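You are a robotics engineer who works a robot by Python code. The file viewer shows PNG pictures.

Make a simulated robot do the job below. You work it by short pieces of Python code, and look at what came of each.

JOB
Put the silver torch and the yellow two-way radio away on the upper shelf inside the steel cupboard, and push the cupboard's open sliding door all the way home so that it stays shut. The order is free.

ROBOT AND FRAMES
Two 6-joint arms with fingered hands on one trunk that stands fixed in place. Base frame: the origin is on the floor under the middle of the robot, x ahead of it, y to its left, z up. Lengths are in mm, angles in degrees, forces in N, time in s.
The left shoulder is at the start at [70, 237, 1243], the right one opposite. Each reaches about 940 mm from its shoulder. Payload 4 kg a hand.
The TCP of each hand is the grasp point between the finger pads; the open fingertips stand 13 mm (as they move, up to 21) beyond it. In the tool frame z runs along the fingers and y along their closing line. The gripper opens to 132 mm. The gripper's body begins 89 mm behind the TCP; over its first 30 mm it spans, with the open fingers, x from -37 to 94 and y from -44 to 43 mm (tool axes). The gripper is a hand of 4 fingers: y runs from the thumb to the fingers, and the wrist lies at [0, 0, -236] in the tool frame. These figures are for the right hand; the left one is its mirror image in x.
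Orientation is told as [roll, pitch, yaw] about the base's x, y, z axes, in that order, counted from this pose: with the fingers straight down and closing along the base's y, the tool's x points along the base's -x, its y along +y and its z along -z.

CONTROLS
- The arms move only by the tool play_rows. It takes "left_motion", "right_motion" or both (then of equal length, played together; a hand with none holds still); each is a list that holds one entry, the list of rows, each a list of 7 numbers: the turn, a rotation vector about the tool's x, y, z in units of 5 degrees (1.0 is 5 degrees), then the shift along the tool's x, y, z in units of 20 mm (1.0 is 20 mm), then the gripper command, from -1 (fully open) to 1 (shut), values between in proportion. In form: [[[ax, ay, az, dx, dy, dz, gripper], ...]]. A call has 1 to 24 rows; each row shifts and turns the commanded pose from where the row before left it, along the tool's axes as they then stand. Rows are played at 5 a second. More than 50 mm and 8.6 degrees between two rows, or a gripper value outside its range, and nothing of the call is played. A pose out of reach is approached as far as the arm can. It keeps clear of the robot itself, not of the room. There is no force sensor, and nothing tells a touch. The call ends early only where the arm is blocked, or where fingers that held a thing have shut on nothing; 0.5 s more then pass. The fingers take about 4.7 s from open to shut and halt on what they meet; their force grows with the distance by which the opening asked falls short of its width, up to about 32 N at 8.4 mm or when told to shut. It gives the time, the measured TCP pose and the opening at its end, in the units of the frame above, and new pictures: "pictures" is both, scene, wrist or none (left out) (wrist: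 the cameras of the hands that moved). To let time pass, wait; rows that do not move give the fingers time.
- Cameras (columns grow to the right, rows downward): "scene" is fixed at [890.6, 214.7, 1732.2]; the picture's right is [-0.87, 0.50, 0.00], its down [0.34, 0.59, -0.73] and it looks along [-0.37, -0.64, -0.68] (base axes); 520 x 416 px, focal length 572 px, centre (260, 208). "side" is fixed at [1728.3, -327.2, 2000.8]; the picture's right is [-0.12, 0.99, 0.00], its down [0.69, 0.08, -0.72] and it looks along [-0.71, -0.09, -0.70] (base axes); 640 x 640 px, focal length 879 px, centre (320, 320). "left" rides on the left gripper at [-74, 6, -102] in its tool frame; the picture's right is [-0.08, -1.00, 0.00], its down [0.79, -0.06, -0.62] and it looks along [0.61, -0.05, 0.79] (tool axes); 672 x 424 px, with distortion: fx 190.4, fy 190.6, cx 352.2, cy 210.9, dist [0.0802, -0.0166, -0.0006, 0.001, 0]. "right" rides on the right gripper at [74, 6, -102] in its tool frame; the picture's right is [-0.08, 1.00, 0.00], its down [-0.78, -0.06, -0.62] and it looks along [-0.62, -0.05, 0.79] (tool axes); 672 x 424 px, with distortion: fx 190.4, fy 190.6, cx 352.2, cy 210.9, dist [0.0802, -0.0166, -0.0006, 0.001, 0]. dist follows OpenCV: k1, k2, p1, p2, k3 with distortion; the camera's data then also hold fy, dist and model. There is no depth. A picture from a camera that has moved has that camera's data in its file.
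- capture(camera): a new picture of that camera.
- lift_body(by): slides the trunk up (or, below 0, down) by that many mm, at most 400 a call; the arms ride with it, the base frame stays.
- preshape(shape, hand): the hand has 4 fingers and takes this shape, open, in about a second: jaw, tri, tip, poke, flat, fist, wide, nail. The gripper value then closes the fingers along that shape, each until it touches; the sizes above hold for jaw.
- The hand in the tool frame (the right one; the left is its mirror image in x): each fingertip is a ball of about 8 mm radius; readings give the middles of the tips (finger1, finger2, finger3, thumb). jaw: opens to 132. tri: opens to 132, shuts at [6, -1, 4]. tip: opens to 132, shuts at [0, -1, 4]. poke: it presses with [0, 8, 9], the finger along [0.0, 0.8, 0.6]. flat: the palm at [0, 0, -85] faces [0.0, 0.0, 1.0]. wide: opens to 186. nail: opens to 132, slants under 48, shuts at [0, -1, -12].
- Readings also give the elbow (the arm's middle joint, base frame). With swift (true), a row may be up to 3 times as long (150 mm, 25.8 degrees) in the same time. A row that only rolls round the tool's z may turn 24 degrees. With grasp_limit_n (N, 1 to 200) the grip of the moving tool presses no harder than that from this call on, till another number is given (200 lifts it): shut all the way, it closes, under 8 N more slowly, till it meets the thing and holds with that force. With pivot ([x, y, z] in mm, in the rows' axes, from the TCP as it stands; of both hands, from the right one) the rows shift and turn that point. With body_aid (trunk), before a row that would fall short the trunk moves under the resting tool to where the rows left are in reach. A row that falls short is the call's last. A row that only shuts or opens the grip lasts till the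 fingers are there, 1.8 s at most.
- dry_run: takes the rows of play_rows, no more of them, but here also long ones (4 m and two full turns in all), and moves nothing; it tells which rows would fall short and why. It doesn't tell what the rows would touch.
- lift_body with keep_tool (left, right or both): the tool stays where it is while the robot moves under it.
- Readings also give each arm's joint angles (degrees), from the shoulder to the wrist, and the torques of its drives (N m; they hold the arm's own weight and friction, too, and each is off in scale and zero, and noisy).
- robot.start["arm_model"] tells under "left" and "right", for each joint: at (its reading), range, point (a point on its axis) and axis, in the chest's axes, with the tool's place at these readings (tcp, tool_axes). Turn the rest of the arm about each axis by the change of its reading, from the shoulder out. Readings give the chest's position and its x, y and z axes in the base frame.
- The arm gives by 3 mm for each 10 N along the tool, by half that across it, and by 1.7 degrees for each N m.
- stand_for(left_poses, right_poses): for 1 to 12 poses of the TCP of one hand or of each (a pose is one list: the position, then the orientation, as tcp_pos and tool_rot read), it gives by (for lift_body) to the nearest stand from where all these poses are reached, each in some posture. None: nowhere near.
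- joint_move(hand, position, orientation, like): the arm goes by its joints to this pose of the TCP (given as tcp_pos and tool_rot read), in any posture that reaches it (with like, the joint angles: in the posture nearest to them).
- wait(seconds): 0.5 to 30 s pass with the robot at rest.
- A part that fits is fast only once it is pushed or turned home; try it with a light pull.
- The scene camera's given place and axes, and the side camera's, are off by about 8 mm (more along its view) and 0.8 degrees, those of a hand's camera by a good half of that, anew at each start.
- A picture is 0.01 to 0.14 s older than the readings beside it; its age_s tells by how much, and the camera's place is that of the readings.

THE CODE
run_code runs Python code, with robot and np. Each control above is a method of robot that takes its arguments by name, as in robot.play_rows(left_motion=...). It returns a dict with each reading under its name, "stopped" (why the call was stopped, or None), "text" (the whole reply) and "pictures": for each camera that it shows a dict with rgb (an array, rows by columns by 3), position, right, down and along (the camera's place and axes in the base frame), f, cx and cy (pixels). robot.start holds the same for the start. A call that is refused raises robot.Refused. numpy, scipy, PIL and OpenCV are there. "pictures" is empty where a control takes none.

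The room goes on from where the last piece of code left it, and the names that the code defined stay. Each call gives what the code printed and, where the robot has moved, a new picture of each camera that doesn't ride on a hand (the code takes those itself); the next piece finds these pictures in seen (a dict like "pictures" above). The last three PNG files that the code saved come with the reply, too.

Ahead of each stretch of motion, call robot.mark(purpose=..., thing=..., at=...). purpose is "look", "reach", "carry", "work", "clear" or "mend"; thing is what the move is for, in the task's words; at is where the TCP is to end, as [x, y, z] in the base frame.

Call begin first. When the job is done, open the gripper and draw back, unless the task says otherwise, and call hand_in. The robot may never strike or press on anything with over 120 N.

Request:
begin()

```text
The code runs in /workdir/runs/start0.
time_s: 0.0
left_tcp_pos: [666.7, -8.9, 734.2]
left_tool_rot: [0.1, 0.2, 0.0]
left_grip_width: 131.9
left_shape: jaw
left_fingertips: [[-22.3, 73.7, 5.5], [-0.6, 74.2, 4.8], [22.6, 73.8, 5.3], [0.1, -75.8, 3.7]]
left_joint angles: [64.3, -20.5, 0.0, 2.3, -9.4, -68.5, 112.1]
left_joint torques: [24.12, -1.1, -0.44, 7.53, -0.06, 0.03, 0.14]
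left_elbow: [385.6, 110.9, 1126.4]
right_tcp_pos: [359.7, -384.4, 851.9]
right_tool_rot: [0.0, 0.1, 0.0]
right_grip_width: 131.9
right_shape: jaw
right_fingertips: [[23.3, 74.7, 4.7], [-0.3, 73.7, 4.8], [-23.4, 74.1, 4.9], [-0.3, -75.5, 4.1]]
right_joint angles: [-13.5, 61.0, 0.0, 128.7, 58.9, -96.5, -56.6]
right_joint torques: [5.79, 12.5, 0.95, 3.71, -0.14, -0.11, 0.02]
right_elbow: [60.5, -550.8, 1068.2]
trunk travel left (down, up): [-725.0, 215.0]
chest position: [0.0, -0.9, 1242.6]
chest axes: [[1.0, 0.0, -0.0003], [0.0, 1.0, 0.0001], [0.0003, -0.0001, 1.0]]
at 0 s; pictures: scene, side
```

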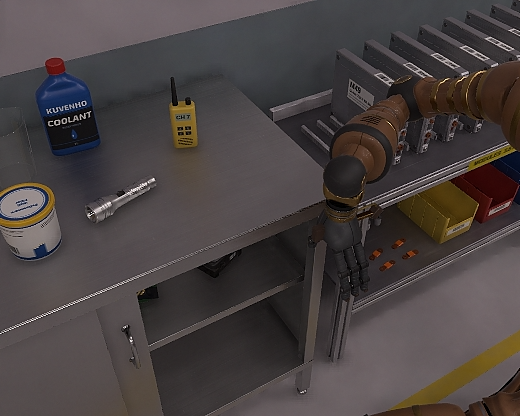

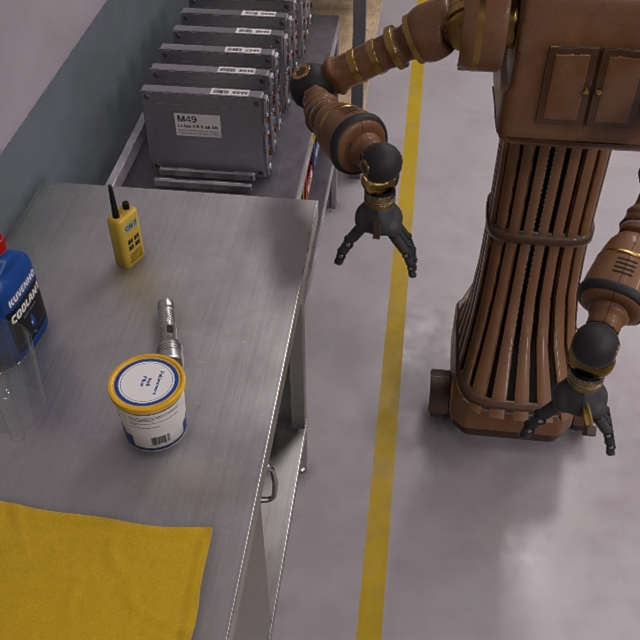

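```python
import numpy as np, cv2
from PIL import Image
print(robot.start.keys())
print(robot.start['arm_model'])
P=robot.start['pictures']
for k,v in P.items():
    print(k,{a:(b if a!='rgb' else b.shape) for a,b in v.items()})
def save(img,name,scale=1,box=None):
    im=Image.fromarray(img)
    if box: im=im.crop(box)
    im=im.resize((int(im.width*scale),int(im.height*scale)),Image.BICUBIC)
    im.save(name)
def gam(img,g=0.6):
    return (255*(img/255.)**g).astype(np.uint8)
save(gam(P['scene']['rgb']),'a.png',3)
save(P['side']['rgb'],'b.png',2)
r=robot.capture(camera='right'); print(r['text'])
save(gam(r['pictures']['right']['rgb']),'c.png',2)
R0=r['pictures']['right']
print({a:(b if a!='rgb' else b.shape) for a,b in R0.items()})
```

```text
dict_keys(['stopped', 'text', 'time_s', 'left_tcp_pos', 'left_tool_rot', 'left_grip_width', 'left_shape', 'left_fingertips', 'left_joint angles', 'left_joint torques', 'left_elbow', 'right_tcp_pos', 'right_tool_rot', 'right_grip_width', 'right_shape', 'right_fingertips', 'right_joint angles', 'right_joint torques', 'right_elbow', 'trunk travel left (down, up)', 'chest position', 'chest axes', 'pictures', 'arm_model'])
{'left': {'at': [64.32, -20.52, 0.0, 2.29, -9.4, -68.49, 112.14], 'range': [[-66.0, 170.0], [-23.0, 147.0], [0.0, 0.0], [2.0, 144.0], [-164.0, 164.0], [-115.0, 115.0], [-172.0, 172.0]], 'point': [[69.6, 163.9, 0.3], [69.6, 236.9, 0.3], [160.4, 199.2, -43.3], [385.7, 111.2, -116.9], [467.3, 72.5, -185.9], [667.3, -8.9, -271.7], [667.2, -8.8, -326.7]], 'axis': [[0.0, -1.0, 0.0001], [0.433, 0.0001, 0.9014], [0.0, 0.0, 0.0], [-0.316, -0.9365, 0.1519], [-0.8608, 0.3503, 0.3692], [-0.3769, -0.9263, 0.0], [0.0025, -0.001, 1.0]], 'slides': [False, False, False, False, False, False, False], 'tcp': [666.7, -8.7, -508.0], 'tool_axes':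 [[-1.0, 0.0, 0.0025], [0.0, 1.0, 0.001], [-0.0025, 0.001, -1.0]]}, 'right': {'at': [-13.47, 60.96, 0.0, 128.69, 58.89, -96.52, -56.62], 'range': [[-66.0, 170.0], [-23.0, 147.0], [0.0, 0.0], [2.0, 144.0], [-164.0, 164.0], [-115.0, 115.0], [-172.0, 172.0]], 'point': [[69.6, -163.6, 0.3], [69.6, -236.6, 0.3], [57.5, -330.6, -50.4], [59.6, -549.9, -176.1], [166.5, -511.5, -179.8], [359.2, -384.6, -153.4], [359.2, -384.5, -208.4]], 'axis': [[0.0, -1.0, 0.0001], [-0.9726, 0.0, 0.2326], [0.0, 0.0, 0.0], [0.2034, -0.4853, 0.8503], [0.8297, 0.5466, 0.1135], [0.5502, -0.835, -0.0005], [-0.0003, 0.0004, -1.0]], 'slides': [False, False, False, False, False, False, False], 'tcp': [359.1, -384.5, -389.8], 'tool_axes': [[-1.0, 0.0, 0.0003], [0.0, 1.0, 0.0004], [-0.0003, 0.0004, -1.0]]}}
scene {'position': array([ 890.6,  214.7, 1732.2]), 'right': array([-0.8663,  0.4995,  0.    ]), 'down': array([ 0.3392,  0.5883, -0.734 ]), 'along': array([-0.3667, -0.6359, -0.6791]), 'f': 571.5, 'cx': 260.0, 'cy': 208.0, 'age_s': 0.039, 'rgb': (416, 520, 3)}
right {'position': array([ 286.9, -378.7,  953.9]), 'right': array([ 7.80e-02,  9.97e-01, -4.00e-04]), 'down': array([ 0.7845, -0.061 ,  0.6172]), 'along': array([ 0.6153, -0.0486, -0.7868]), 'f': 190.4, 'cx': 352.2, 'cy': 210.9, 'fy': 190.6, 'dist': array([ 0.0802, -0.0166, -0.0006,  0.001 ,  0.    ]), 'model': 'radial', 'age_s': 0.021, 'rgb': (424, 672, 3)}
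left {'position': array([741.1,  -3.3, 833.5]), 'right': array([ 7.77e-02, -9.97e-01, -6.00e-04]), 'down': array([-0.7825, -0.0614,  0.6196]), 'along': array([-0.6178, -0.0477, -0.7849]), 'f': 190.4, 'cx': 352.2, 'cy': 210.9, 'fy': 190.6, 'dist': array([ 0.0802, -0.0166, -0.0006,  0.001 ,  0.    ]), 'model': 'radial', 'age_s': 0.019, 'rgb': (424, 672, 3)}
side {'position': array([1728.3, -327.2, 2000.8]), 'right': array([-0.1205,  0.9927,  0.    ]), 'down': array([ 0.6907,  0.0838, -0.7182]), 'along': array([-0.713 , -0.0865, -0.6958]), 'f': 879.2, 'cx': 320.0, 'cy': 320.0, 'age_s': 0.027, 'rgb': (640, 640, 3)}
taken
{'position': array([ 286.9, -378.7,  953.9]), 'right': array([ 7.80e-02,  9.97e-01, -4.00e-04]), 'down': array([ 0.7845, -0.061 ,  0.6172]), 'along': array([ 0.6153, -0.0486, -0.7868]), 'f': 190.4, 'cx': 352.2, 'cy': 210.9, 'fy': 190.6, 'dist': array([ 0.0802, -0.0166, -0.0006,  0.001 ,  0.    ]), 'model': 'radial', 'age_s': 0.021, 'rgb': (424, 672, 3)}
at 0 s; pictures: a.png, b.png, c.png
```

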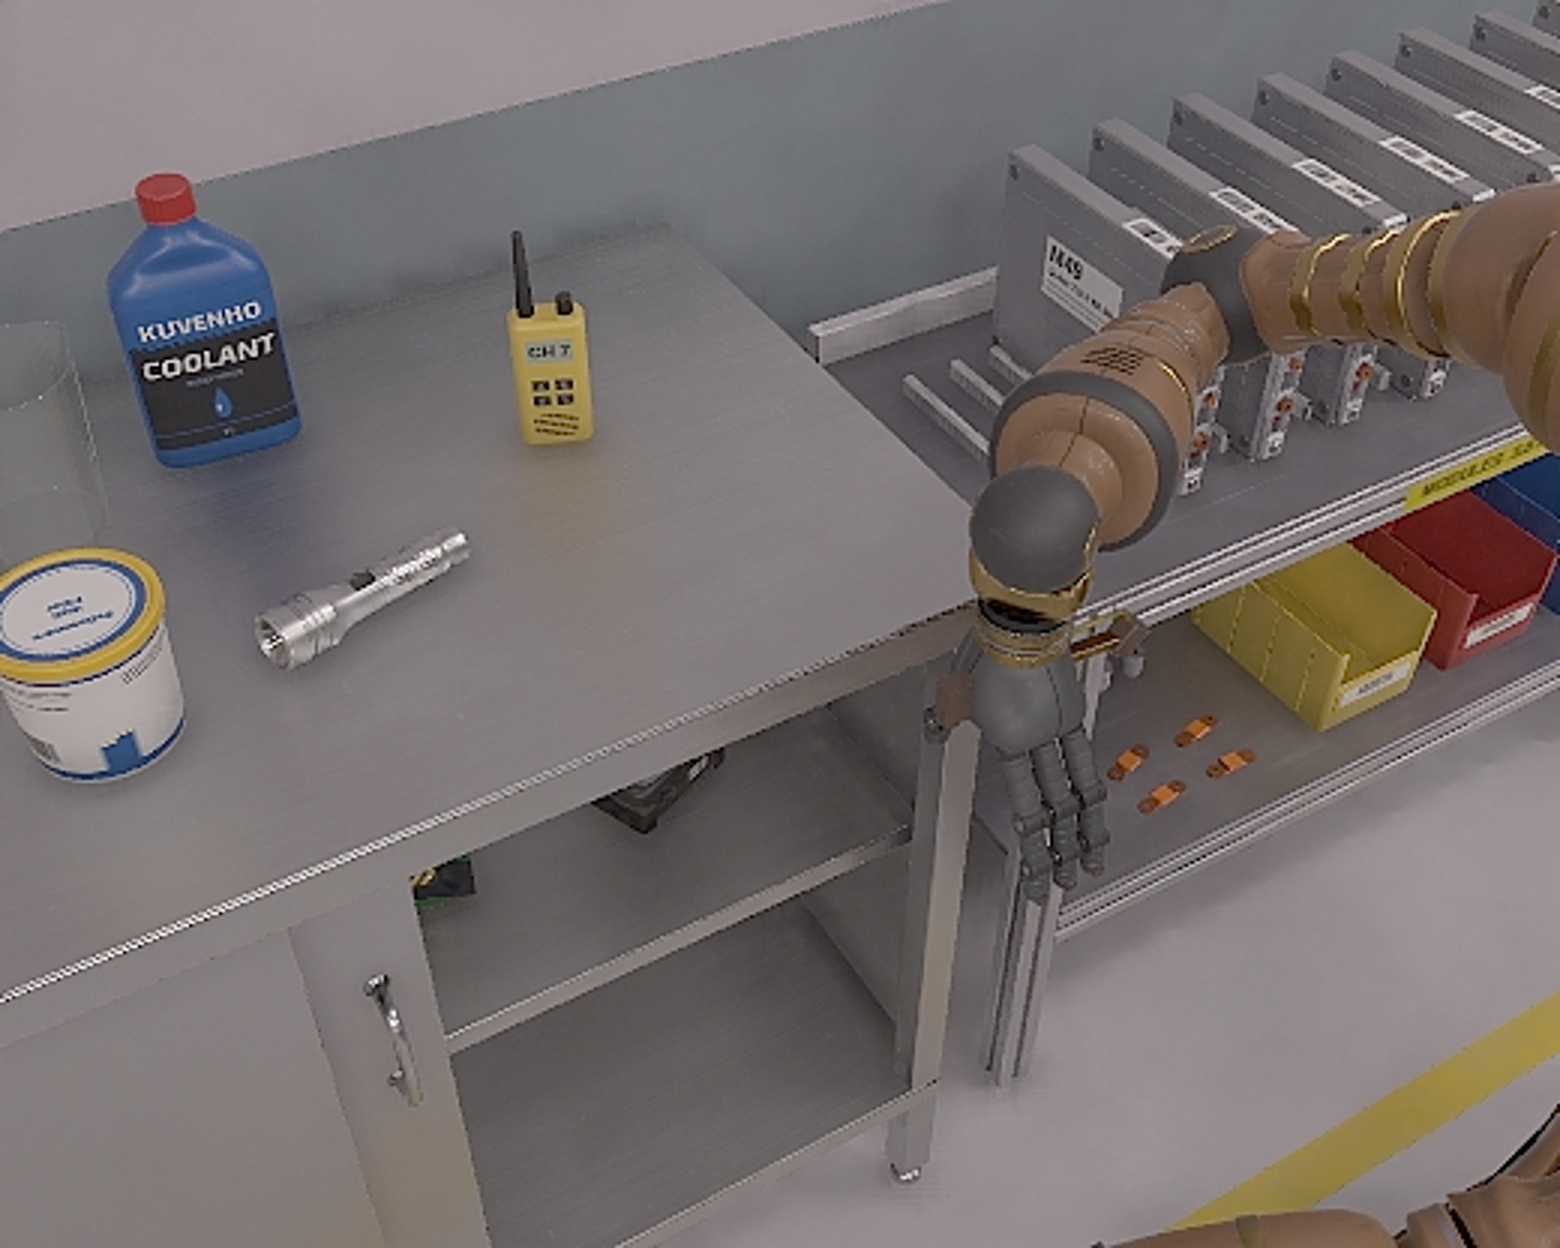

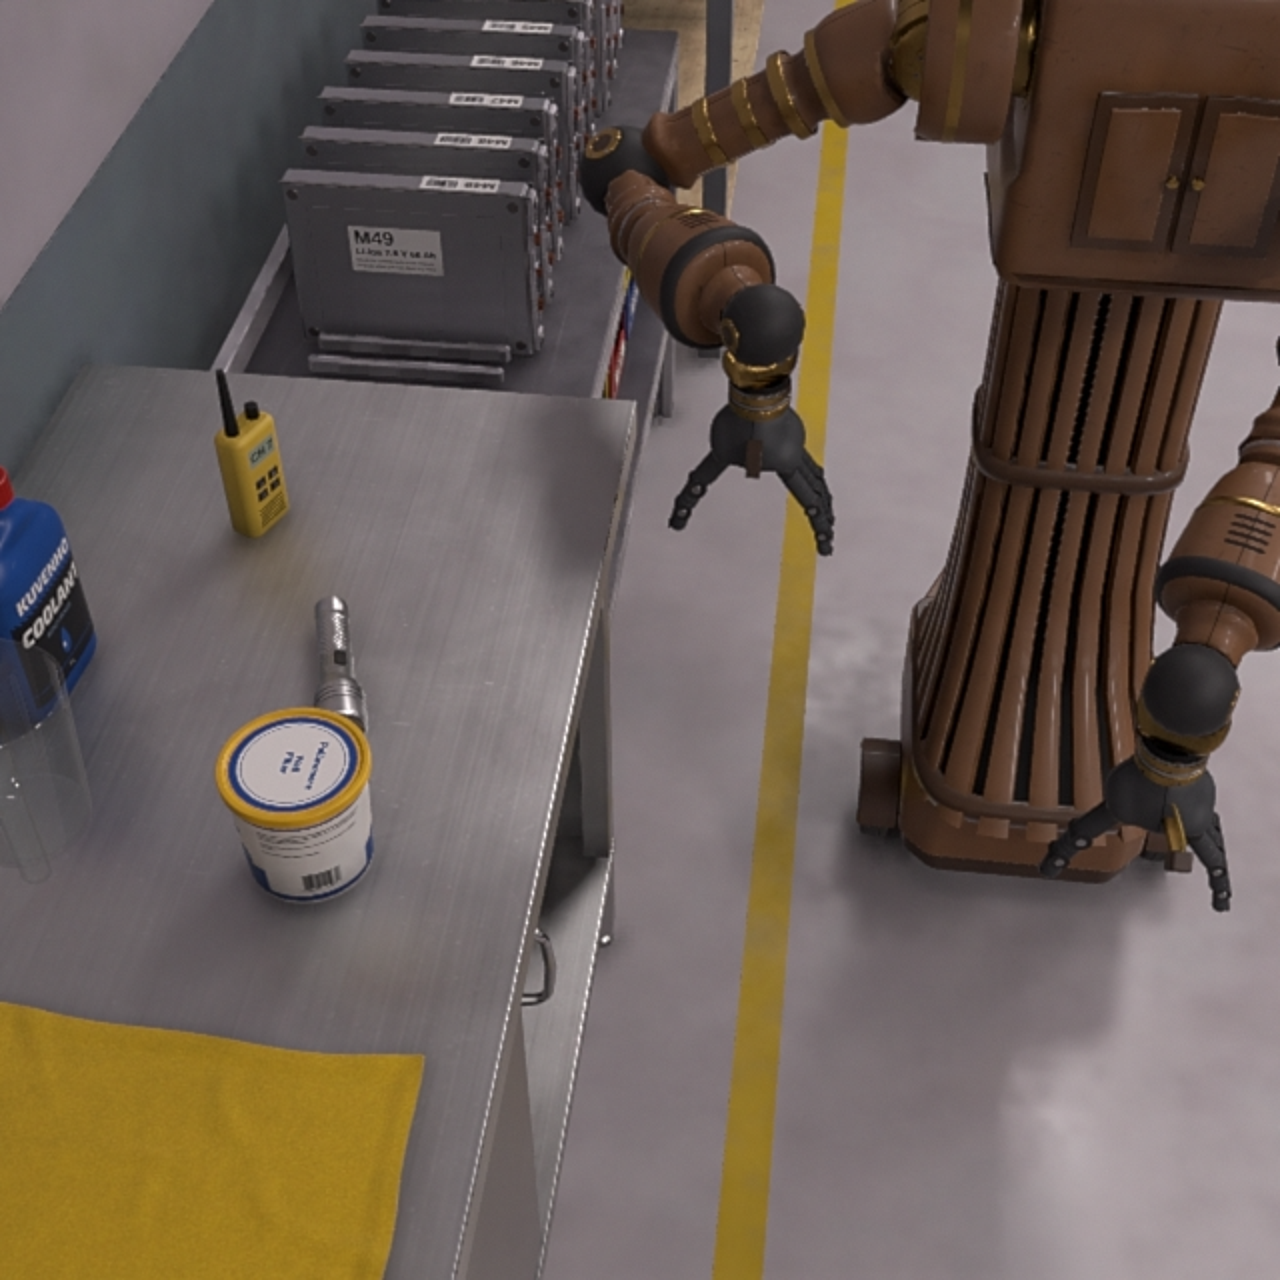

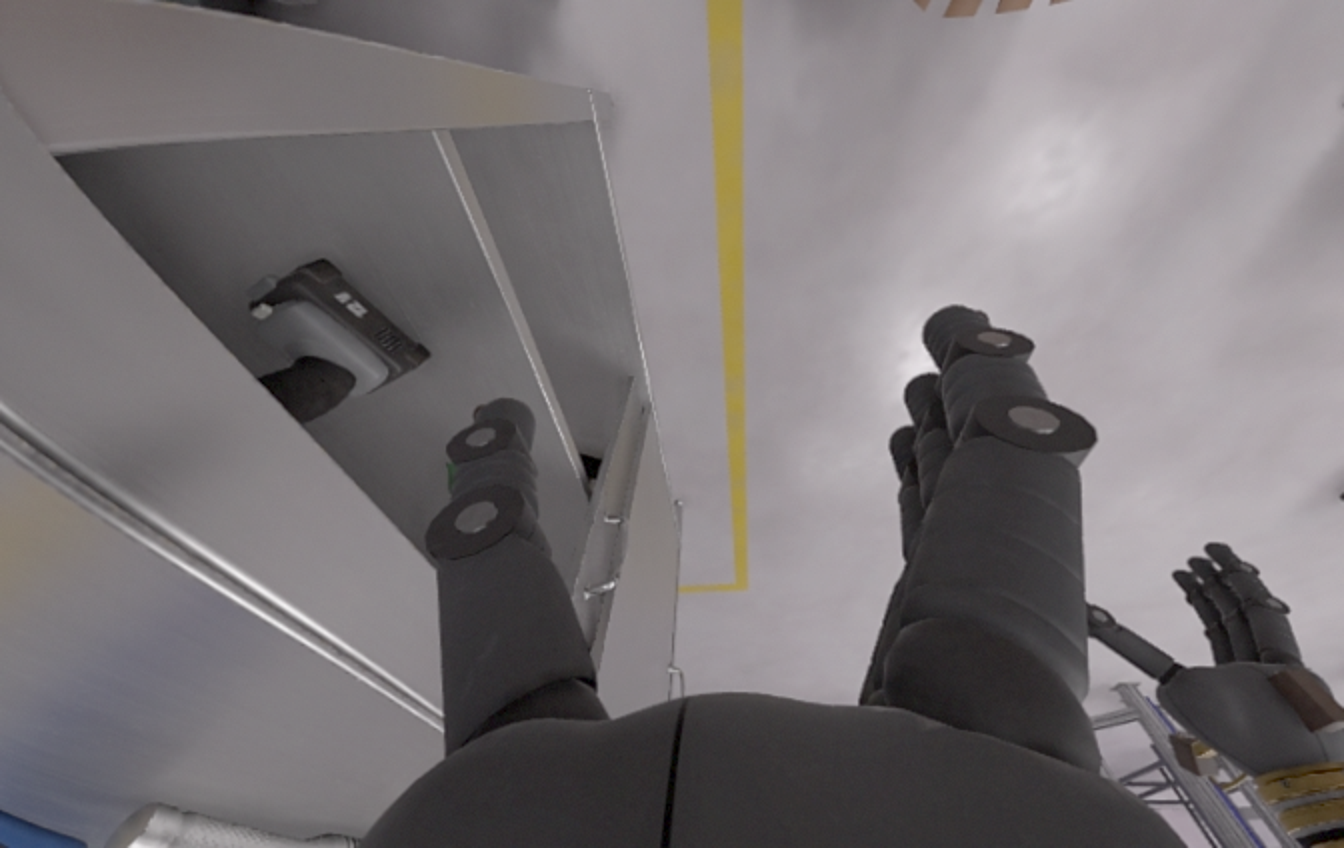

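```python
save(gam(P['left']['rgb']),'a.png',2)
save(gam(P['left']['rgb'],0.5),'b.png',5,(430,100,672,424))
save(gam(P['scene']['rgb'],0.5),'c.png',6,(90,200,340,416))
```

```text
at 0 s; pictures: a.png, b.png, c.png
```

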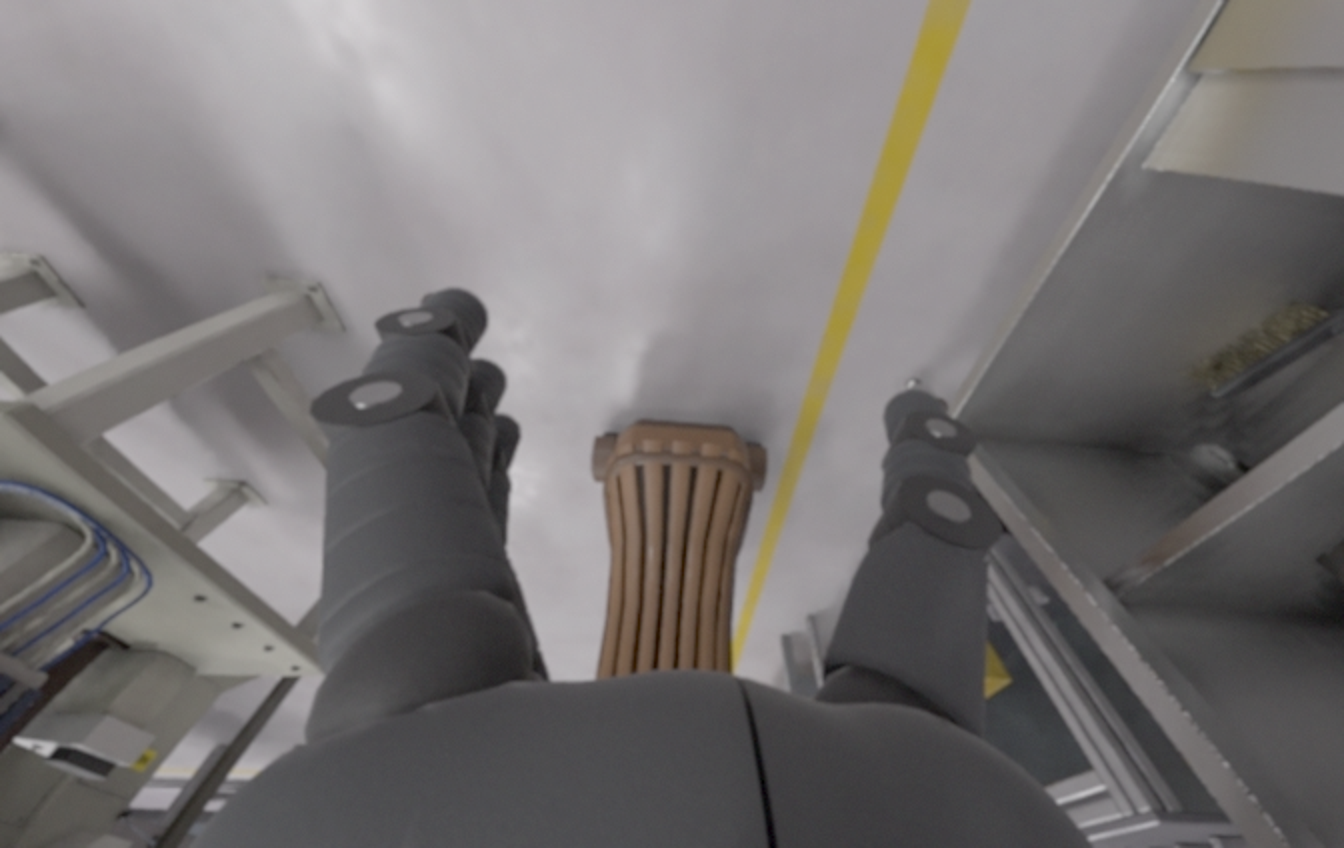

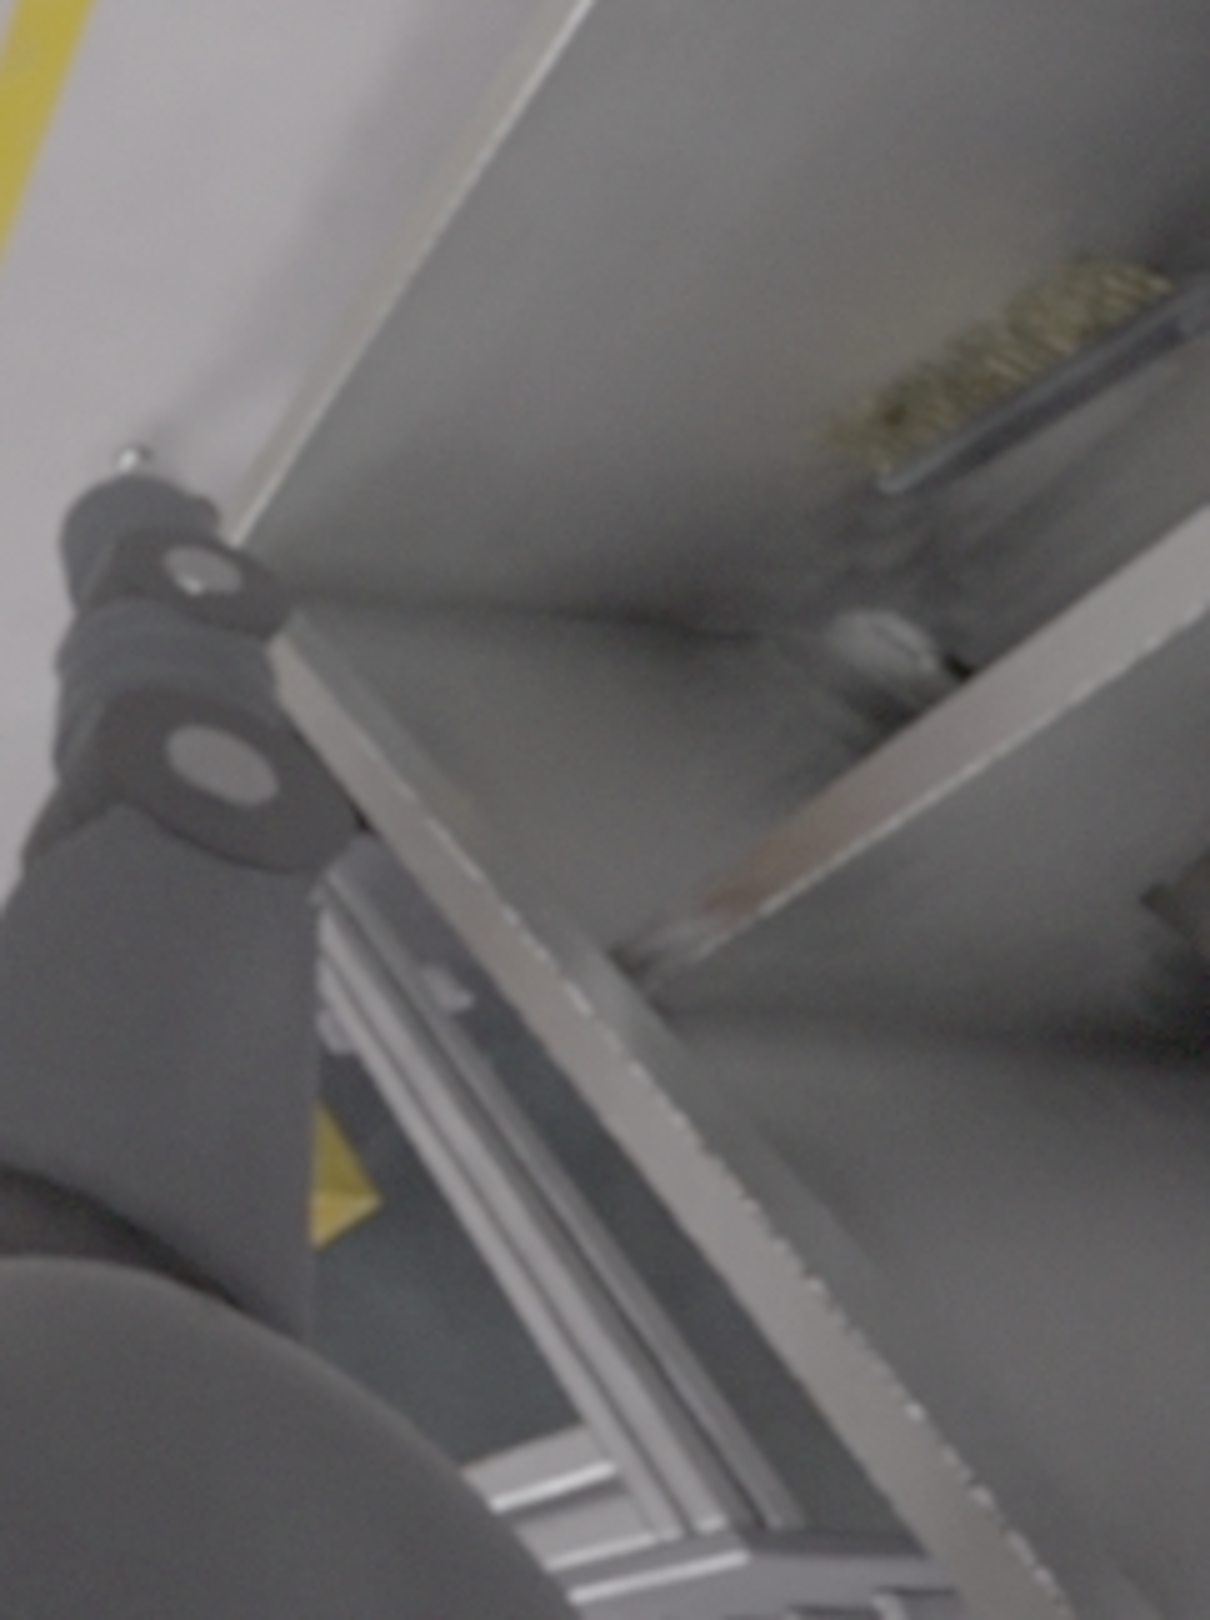

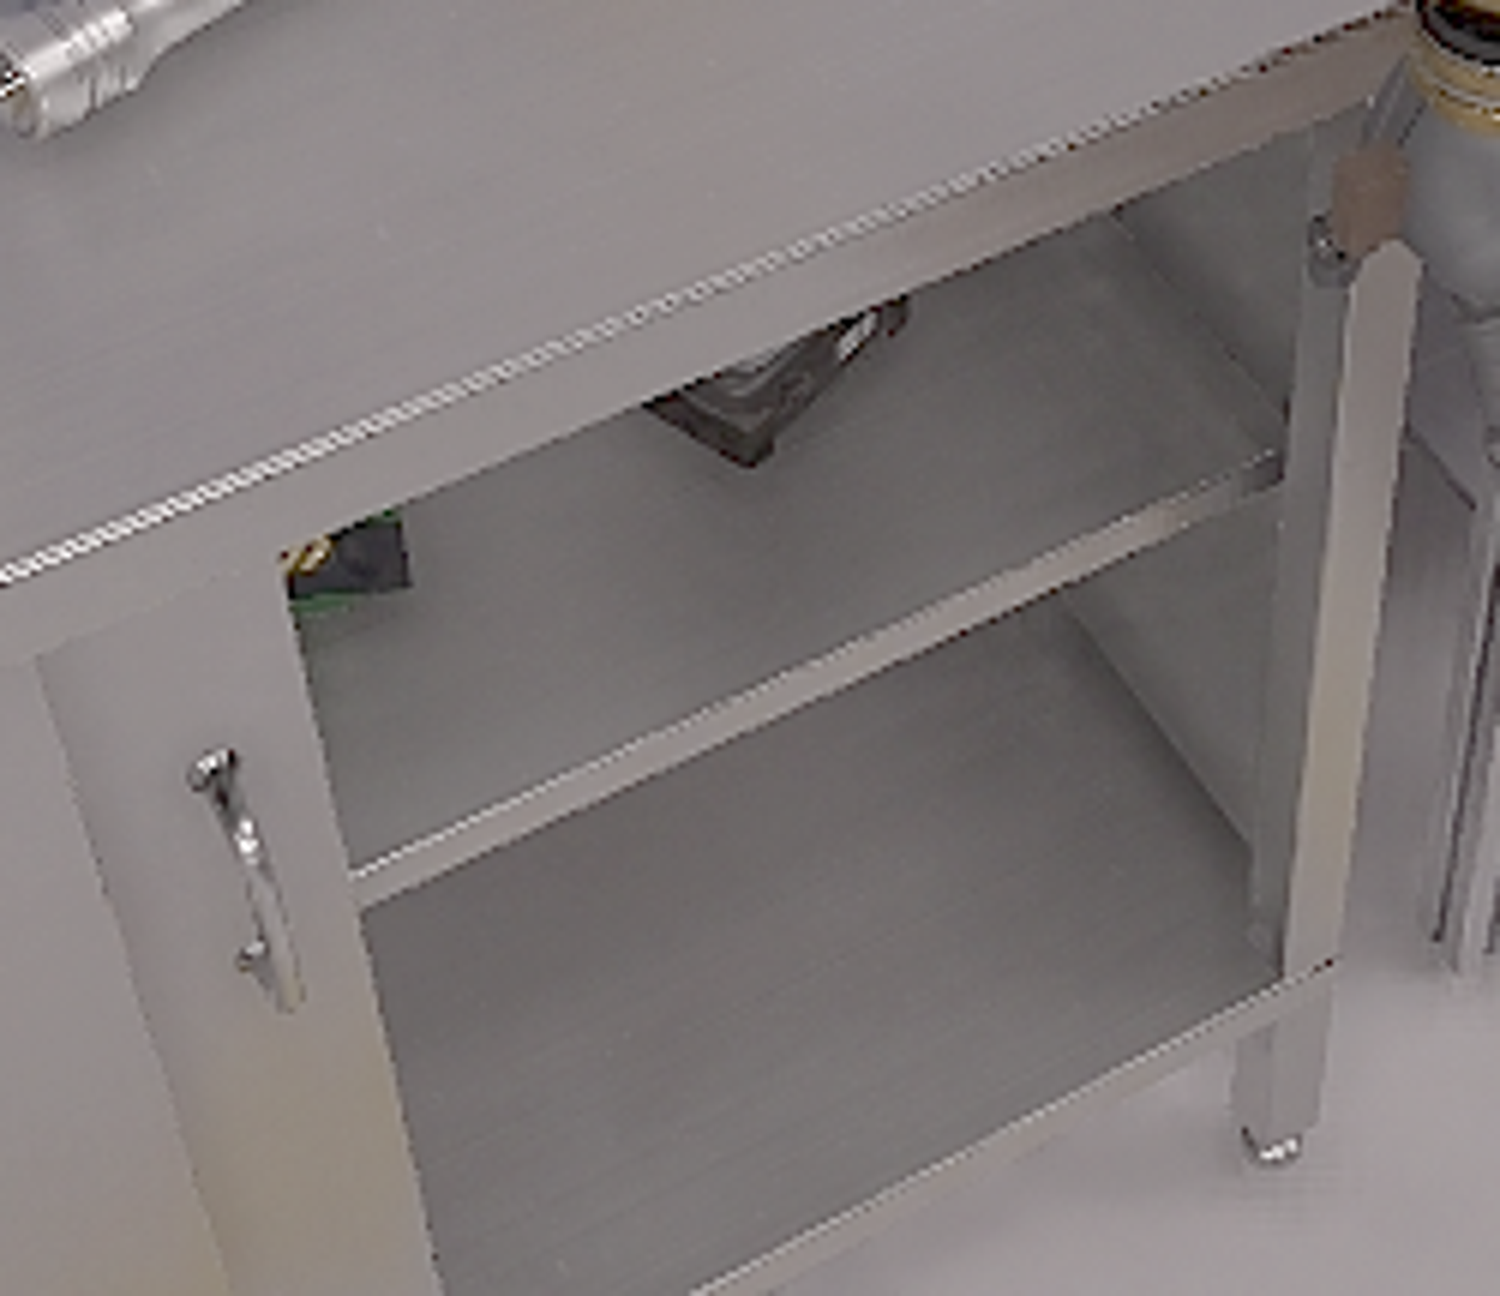

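```python
def camR(c):
    R=np.array([c['right'],c['down'],c['along']],float).T
    u,s,vt=np.linalg.svd(R); return u@vt
def ray(c,u,v):
    fy=c.get('fy',c['f'])
    if 'dist' in c:
        K=np.array([[c['f'],0,c['cx']],[0,fy,c['cy']],[0,0,1]])
        p=cv2.undistortPointsIter(np.array([[[u,v]]],float),K,np.array(c['dist'],float),None,None,(cv2.TERM_CRITERIA_COUNT|cv2.TERM_CRITERIA_EPS,100,1e-9))[0,0]
    else: p=[(u-c['cx'])/c['f'],(v-c['cy'])/fy]
    d=camR(c)@np.array([p[0],p[1],1.]); return np.array(c['position'],float),d/np.linalg.norm(d)
def proj(c,X):
    X=np.atleast_2d(np.array(X,float)); q=(X-c['position'])@camR(c)
    x=q[:,0]/q[:,2]; y=q[:,1]/q[:,2]
    if 'dist' in c:
        k1,k2,p1,p2,k3=c['dist']; r2=x*x+y*y; s=1+k1*r2+k2*r2**2+k3*r2**3
        bad=(r2>4.6)|(q[:,2]<=0)
        x,y=x*s+2*p1*x*y+p2*(r2+2*x*x), y*s+p1*(r2+2*y*y)+2*p2*x*y
        x[bad]=np.nan;y[bad]=np.nan
    return np.stack([x*c['f']+c['cx'],y*c.get('fy',c['f'])+c['cy']],1)
def tri(*obs):
    A=np.zeros((3,3));b=np.zeros(3);rs=[]
    for c,u,v in obs:
        o,d=ray(c,u,v);M=np.eye(3)-np.outer(d,d);A+=M;b+=M@o;rs.append((o,M))
    X=np.linalg.solve(A,b); return X.round(1),[round(float(np.linalg.norm(M@(X-o))),1) for o,M in rs]
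def onp(c,u,v,ax,val):
    o,d=ray(c,u,v); return (o+d*(val-o[ax])/d[ax]).round(1)
S,D,Rr,L=P['scene'],P['side'],P['right'],P['left']
print('antenna tip',tri((S,517/3,233/3),(D,220/2,371/2)))
print('knob top',tri((S,563/3,296/3),(D,251/2,405/2)))
print('back corner',tri((S,668/3,227/3),(D,87/2,365/2)))
print('torch tail',tri((S,460/3,544/3),(D,331/2,607/2)))
print('torch button',tri((S,362/3,578/3),(D,341/2,657/2)))
print('tub lid',tri((S,70/3,610/3),(D,294/2,763/2)))
print('foot',tri((S,906/3,1174/3),(D,606/2,940/2),(L,912/2,384/2)))
print('bottom corner',tri((S,940/3,1081/3),(D,612/2,852/2),(Rr,590/2,91/2)))
print('handle bottom',tri((S,398/3,1080/3),(Rr,605/2,519/2)))
print('handle top',tri((S,377/3,985/3),(Rr,586/2,593/2)))
print('drill corner',tri((S,645/3,831/3),(Rr,430/2,354/2)))
save(gam(S['rgb'],0.7),'a.png',10,(70,60,220,230))
save(gam(D['rgb'],0.9),'b.png',7,(80,170,230,390))
save(gam(Rr['rgb'],0.6),'c.png',4,(0,0,380,424))
```

```text
antenna tip (array([ 498.9, -850.8, 1088.5]), [0.3, 0.3])
knob top (array([ 472.6, -838.9, 1033.2]), [0.3, 0.3])
back corner (array([  254.1, -1102.4,   900.6]), [1.6, 1.6])
torch tail (array([ 610.5, -743.3,  917.1]), [1.3, 1.3])
torch button (array([ 693.9, -711.3,  941.9]), [0.8, 0.8])
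tub lid (array([ 879. , -692.8, 1011.8]), [0.3, 0.3])
foot (array([ 282.6, -549.1,   24.4]), [7.9, 11.3, 18.3])
bottom corner (array([ 256.7, -548.8,  174. ]), [6.2, 7.4, 2.3])
handle bottom (array([ 779. , -577.4,  561.9]), [1.2, 1.2])
handle top (array([ 775.5, -576.3,  685.1]), [0.4, 0.4])
drill corner (array([ 488.7, -726.8,  532.7]), [1.9, 1.9])
at 0 s; pictures: a.png, b.png, c.png
```

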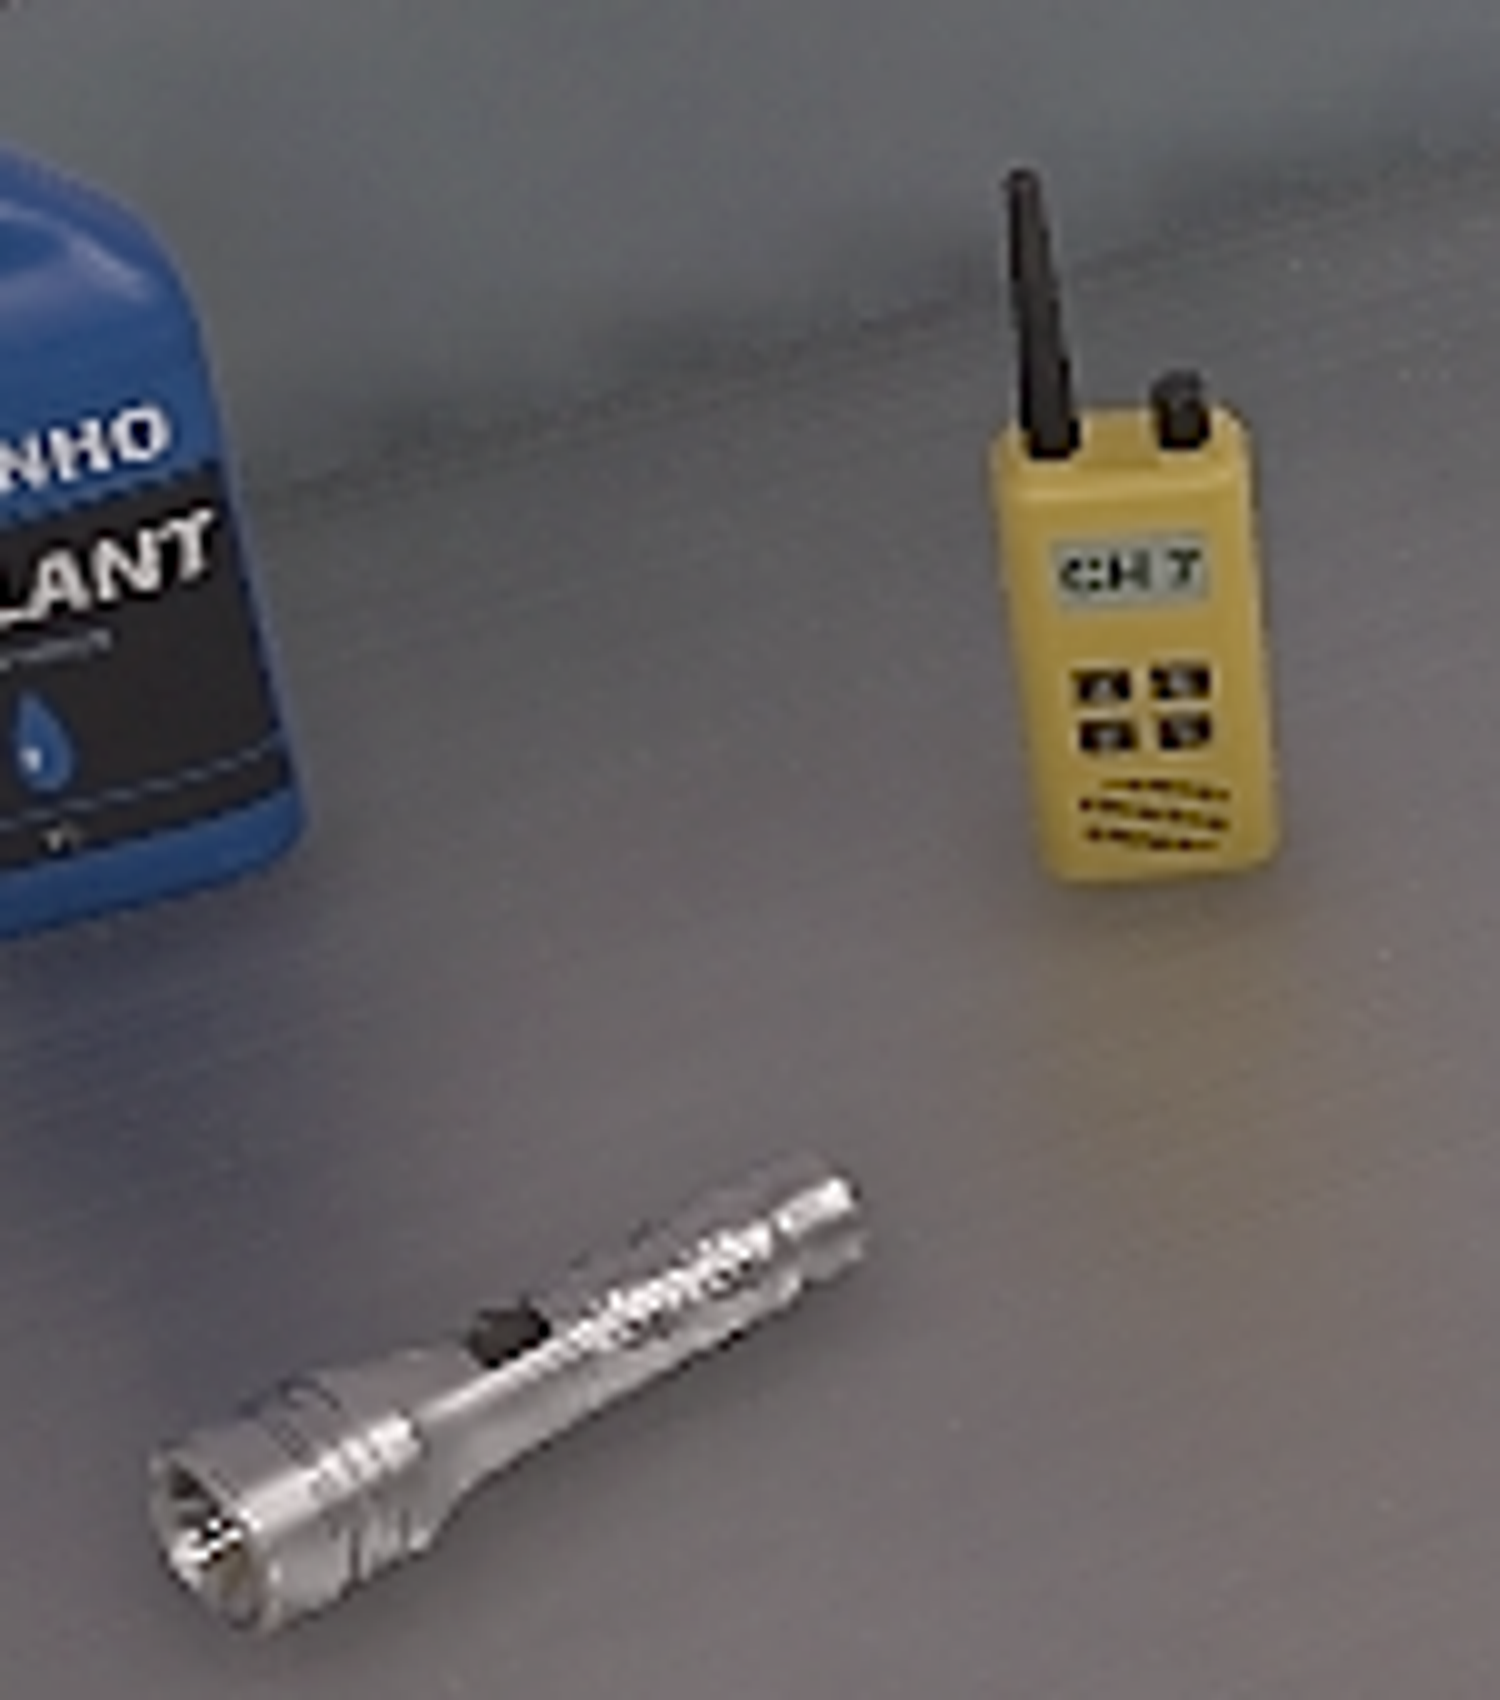

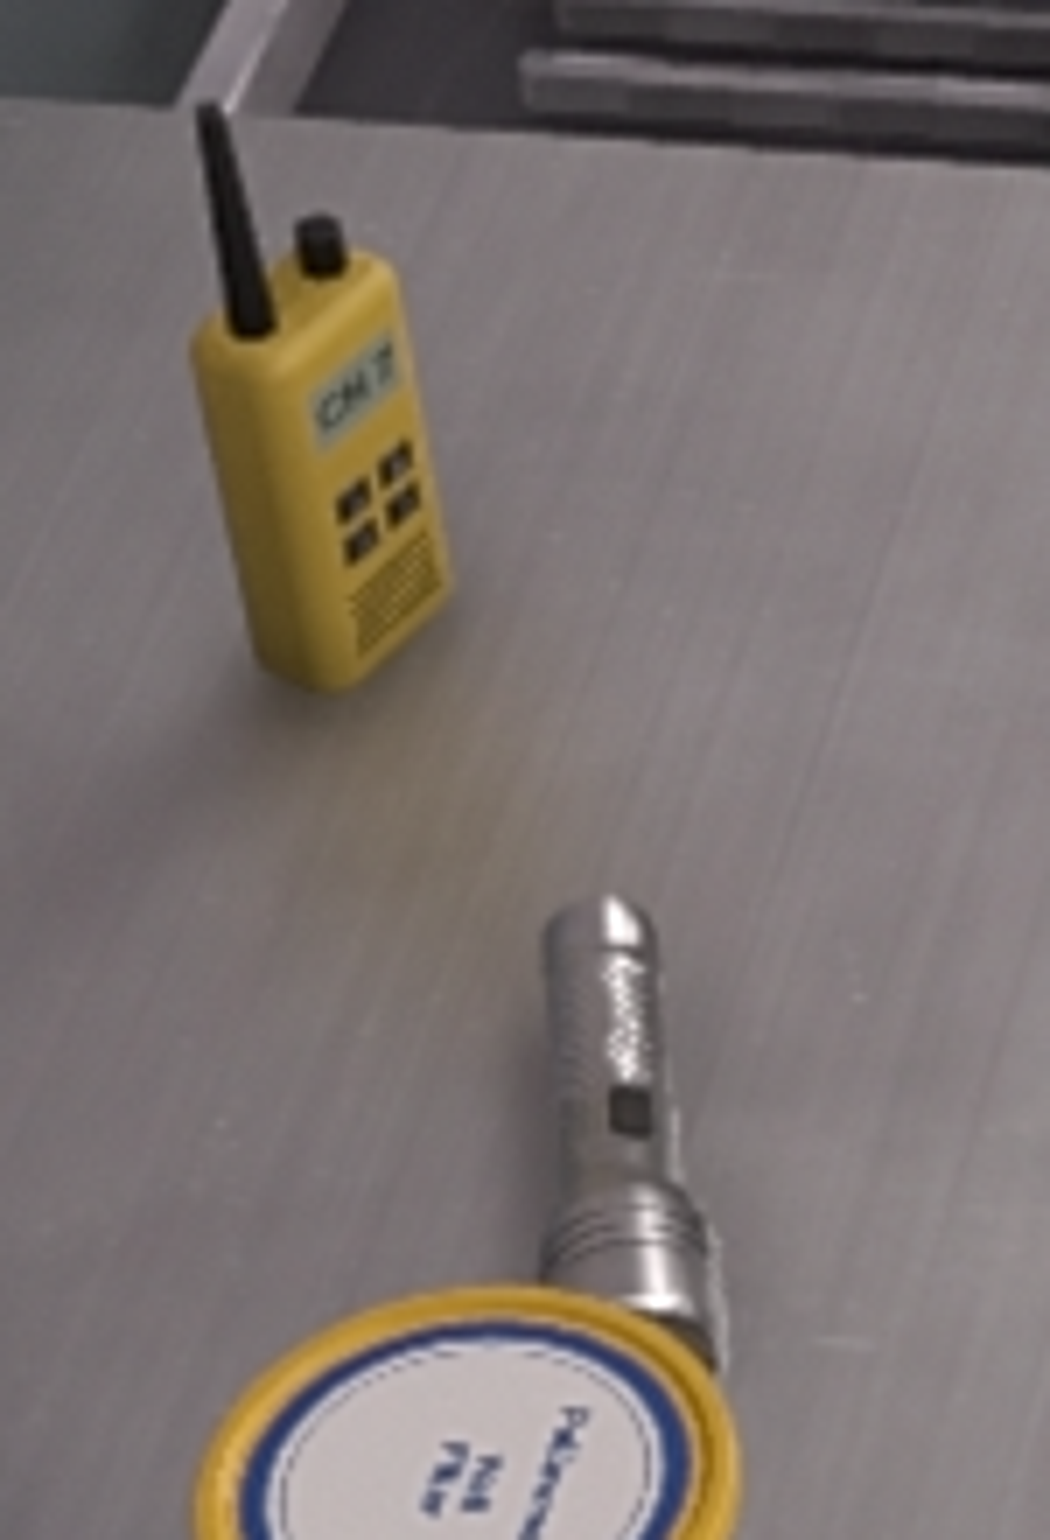

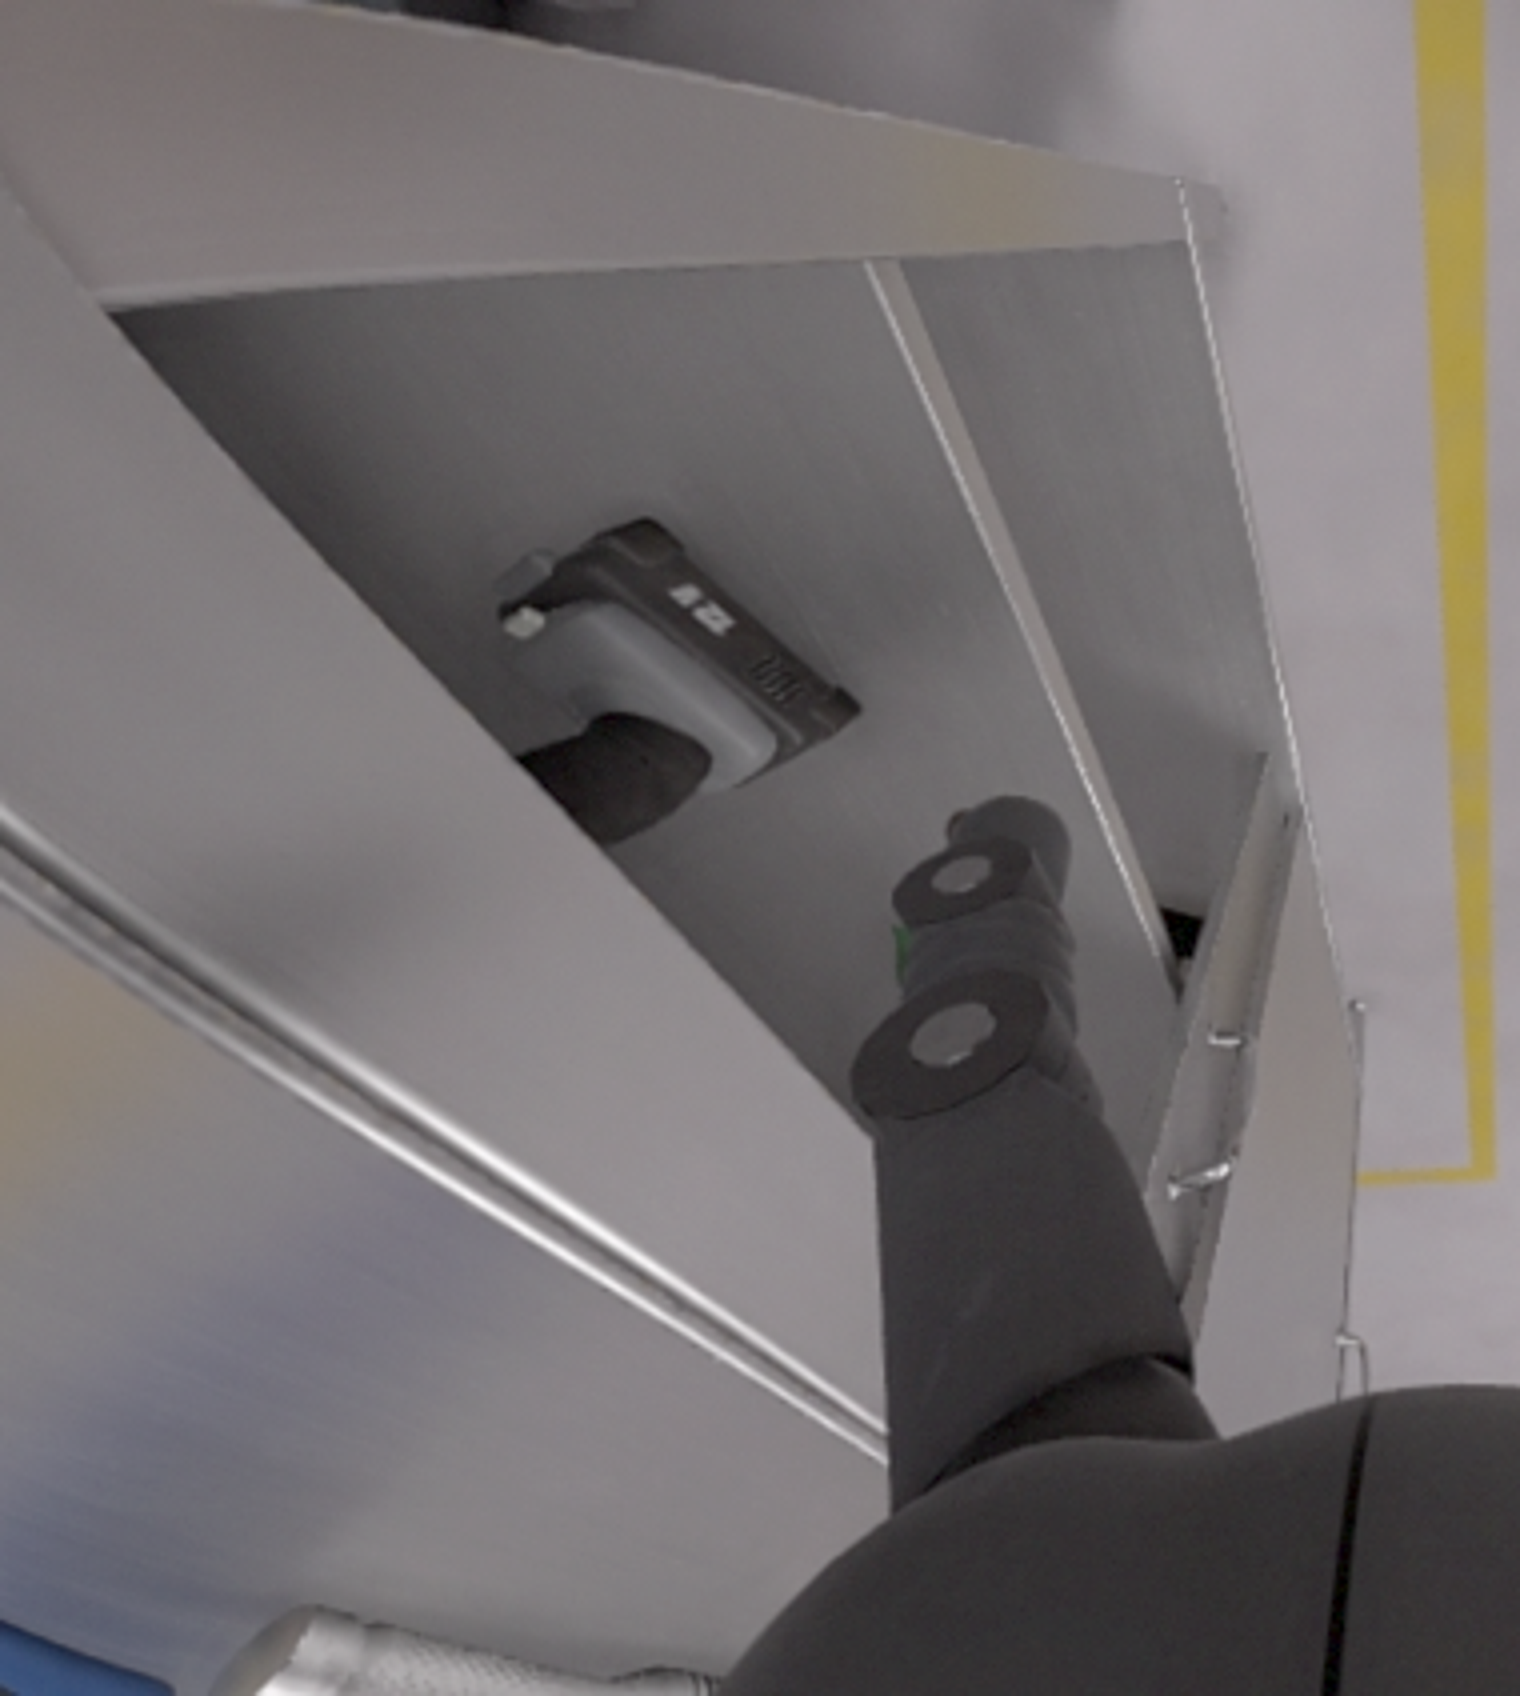

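```python
from scipy.spatial.transform import Rotation as Rot
from scipy.optimize import least_squares
B0=np.diag([-1.,1,-1])
def rpy2R(r): return Rot.from_euler('xyz',r,degrees=True).as_matrix()@B0
def R2rpy(R): return Rot.from_matrix(R@B0).as_euler('xyz',degrees=True)
st=robot.start
def tips(st,h): return np.array(st[h+'_tcp_pos'])+np.array(st[h+'_fingertips'])@rpy2R(st[h+'_tool_rot']).T
def overlay(c,name,scale,box,pts=(),lines=(),g=0.6):
    if box is None: box=(0,0,c['rgb'].shape[1],c['rgb'].shape[0])
    im=Image.fromarray(gam(c['rgb'],g)).crop(box); im=np.array(im.resize((int(im.width*scale),int(im.height*scale)),Image.BICUBIC))
    f=lambda X:(proj(c,X)-np.array(box[:2]))*scale
    for X in pts:
        p=f(X)[0]
        if np.isfinite(p).all(): cv2.circle(im,(int(p[0]),int(p[1])),3,(255,0,0),-1)
    for a,b in lines:
        p=f(np.linspace(a,b,30))
        for i in range(29):
            if np.isfinite(p[i:i+2]).all() and np.abs(p[i:i+2]).max()<1e4: cv2.line(im,tuple(int(v) for v in p[i]),tuple(int(v) for v in p[i+1]),(0,255,0),1)
    Image.fromarray(im).save(name)
T=np.vstack([tips(st,'right'),tips(st,'left')])
overlay(S,'a.png',8,(290,140,400,320),list(T)+[[359.7,-384.4,851.9+236]])
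overlay(D,'b.png',4,(320,130,640,470),list(T)+[[359.7,-384.4,851.9+236],[667.3,-8.9,734.2+236]])
```

```text
at 0 s; pictures: a.png, b.png
```

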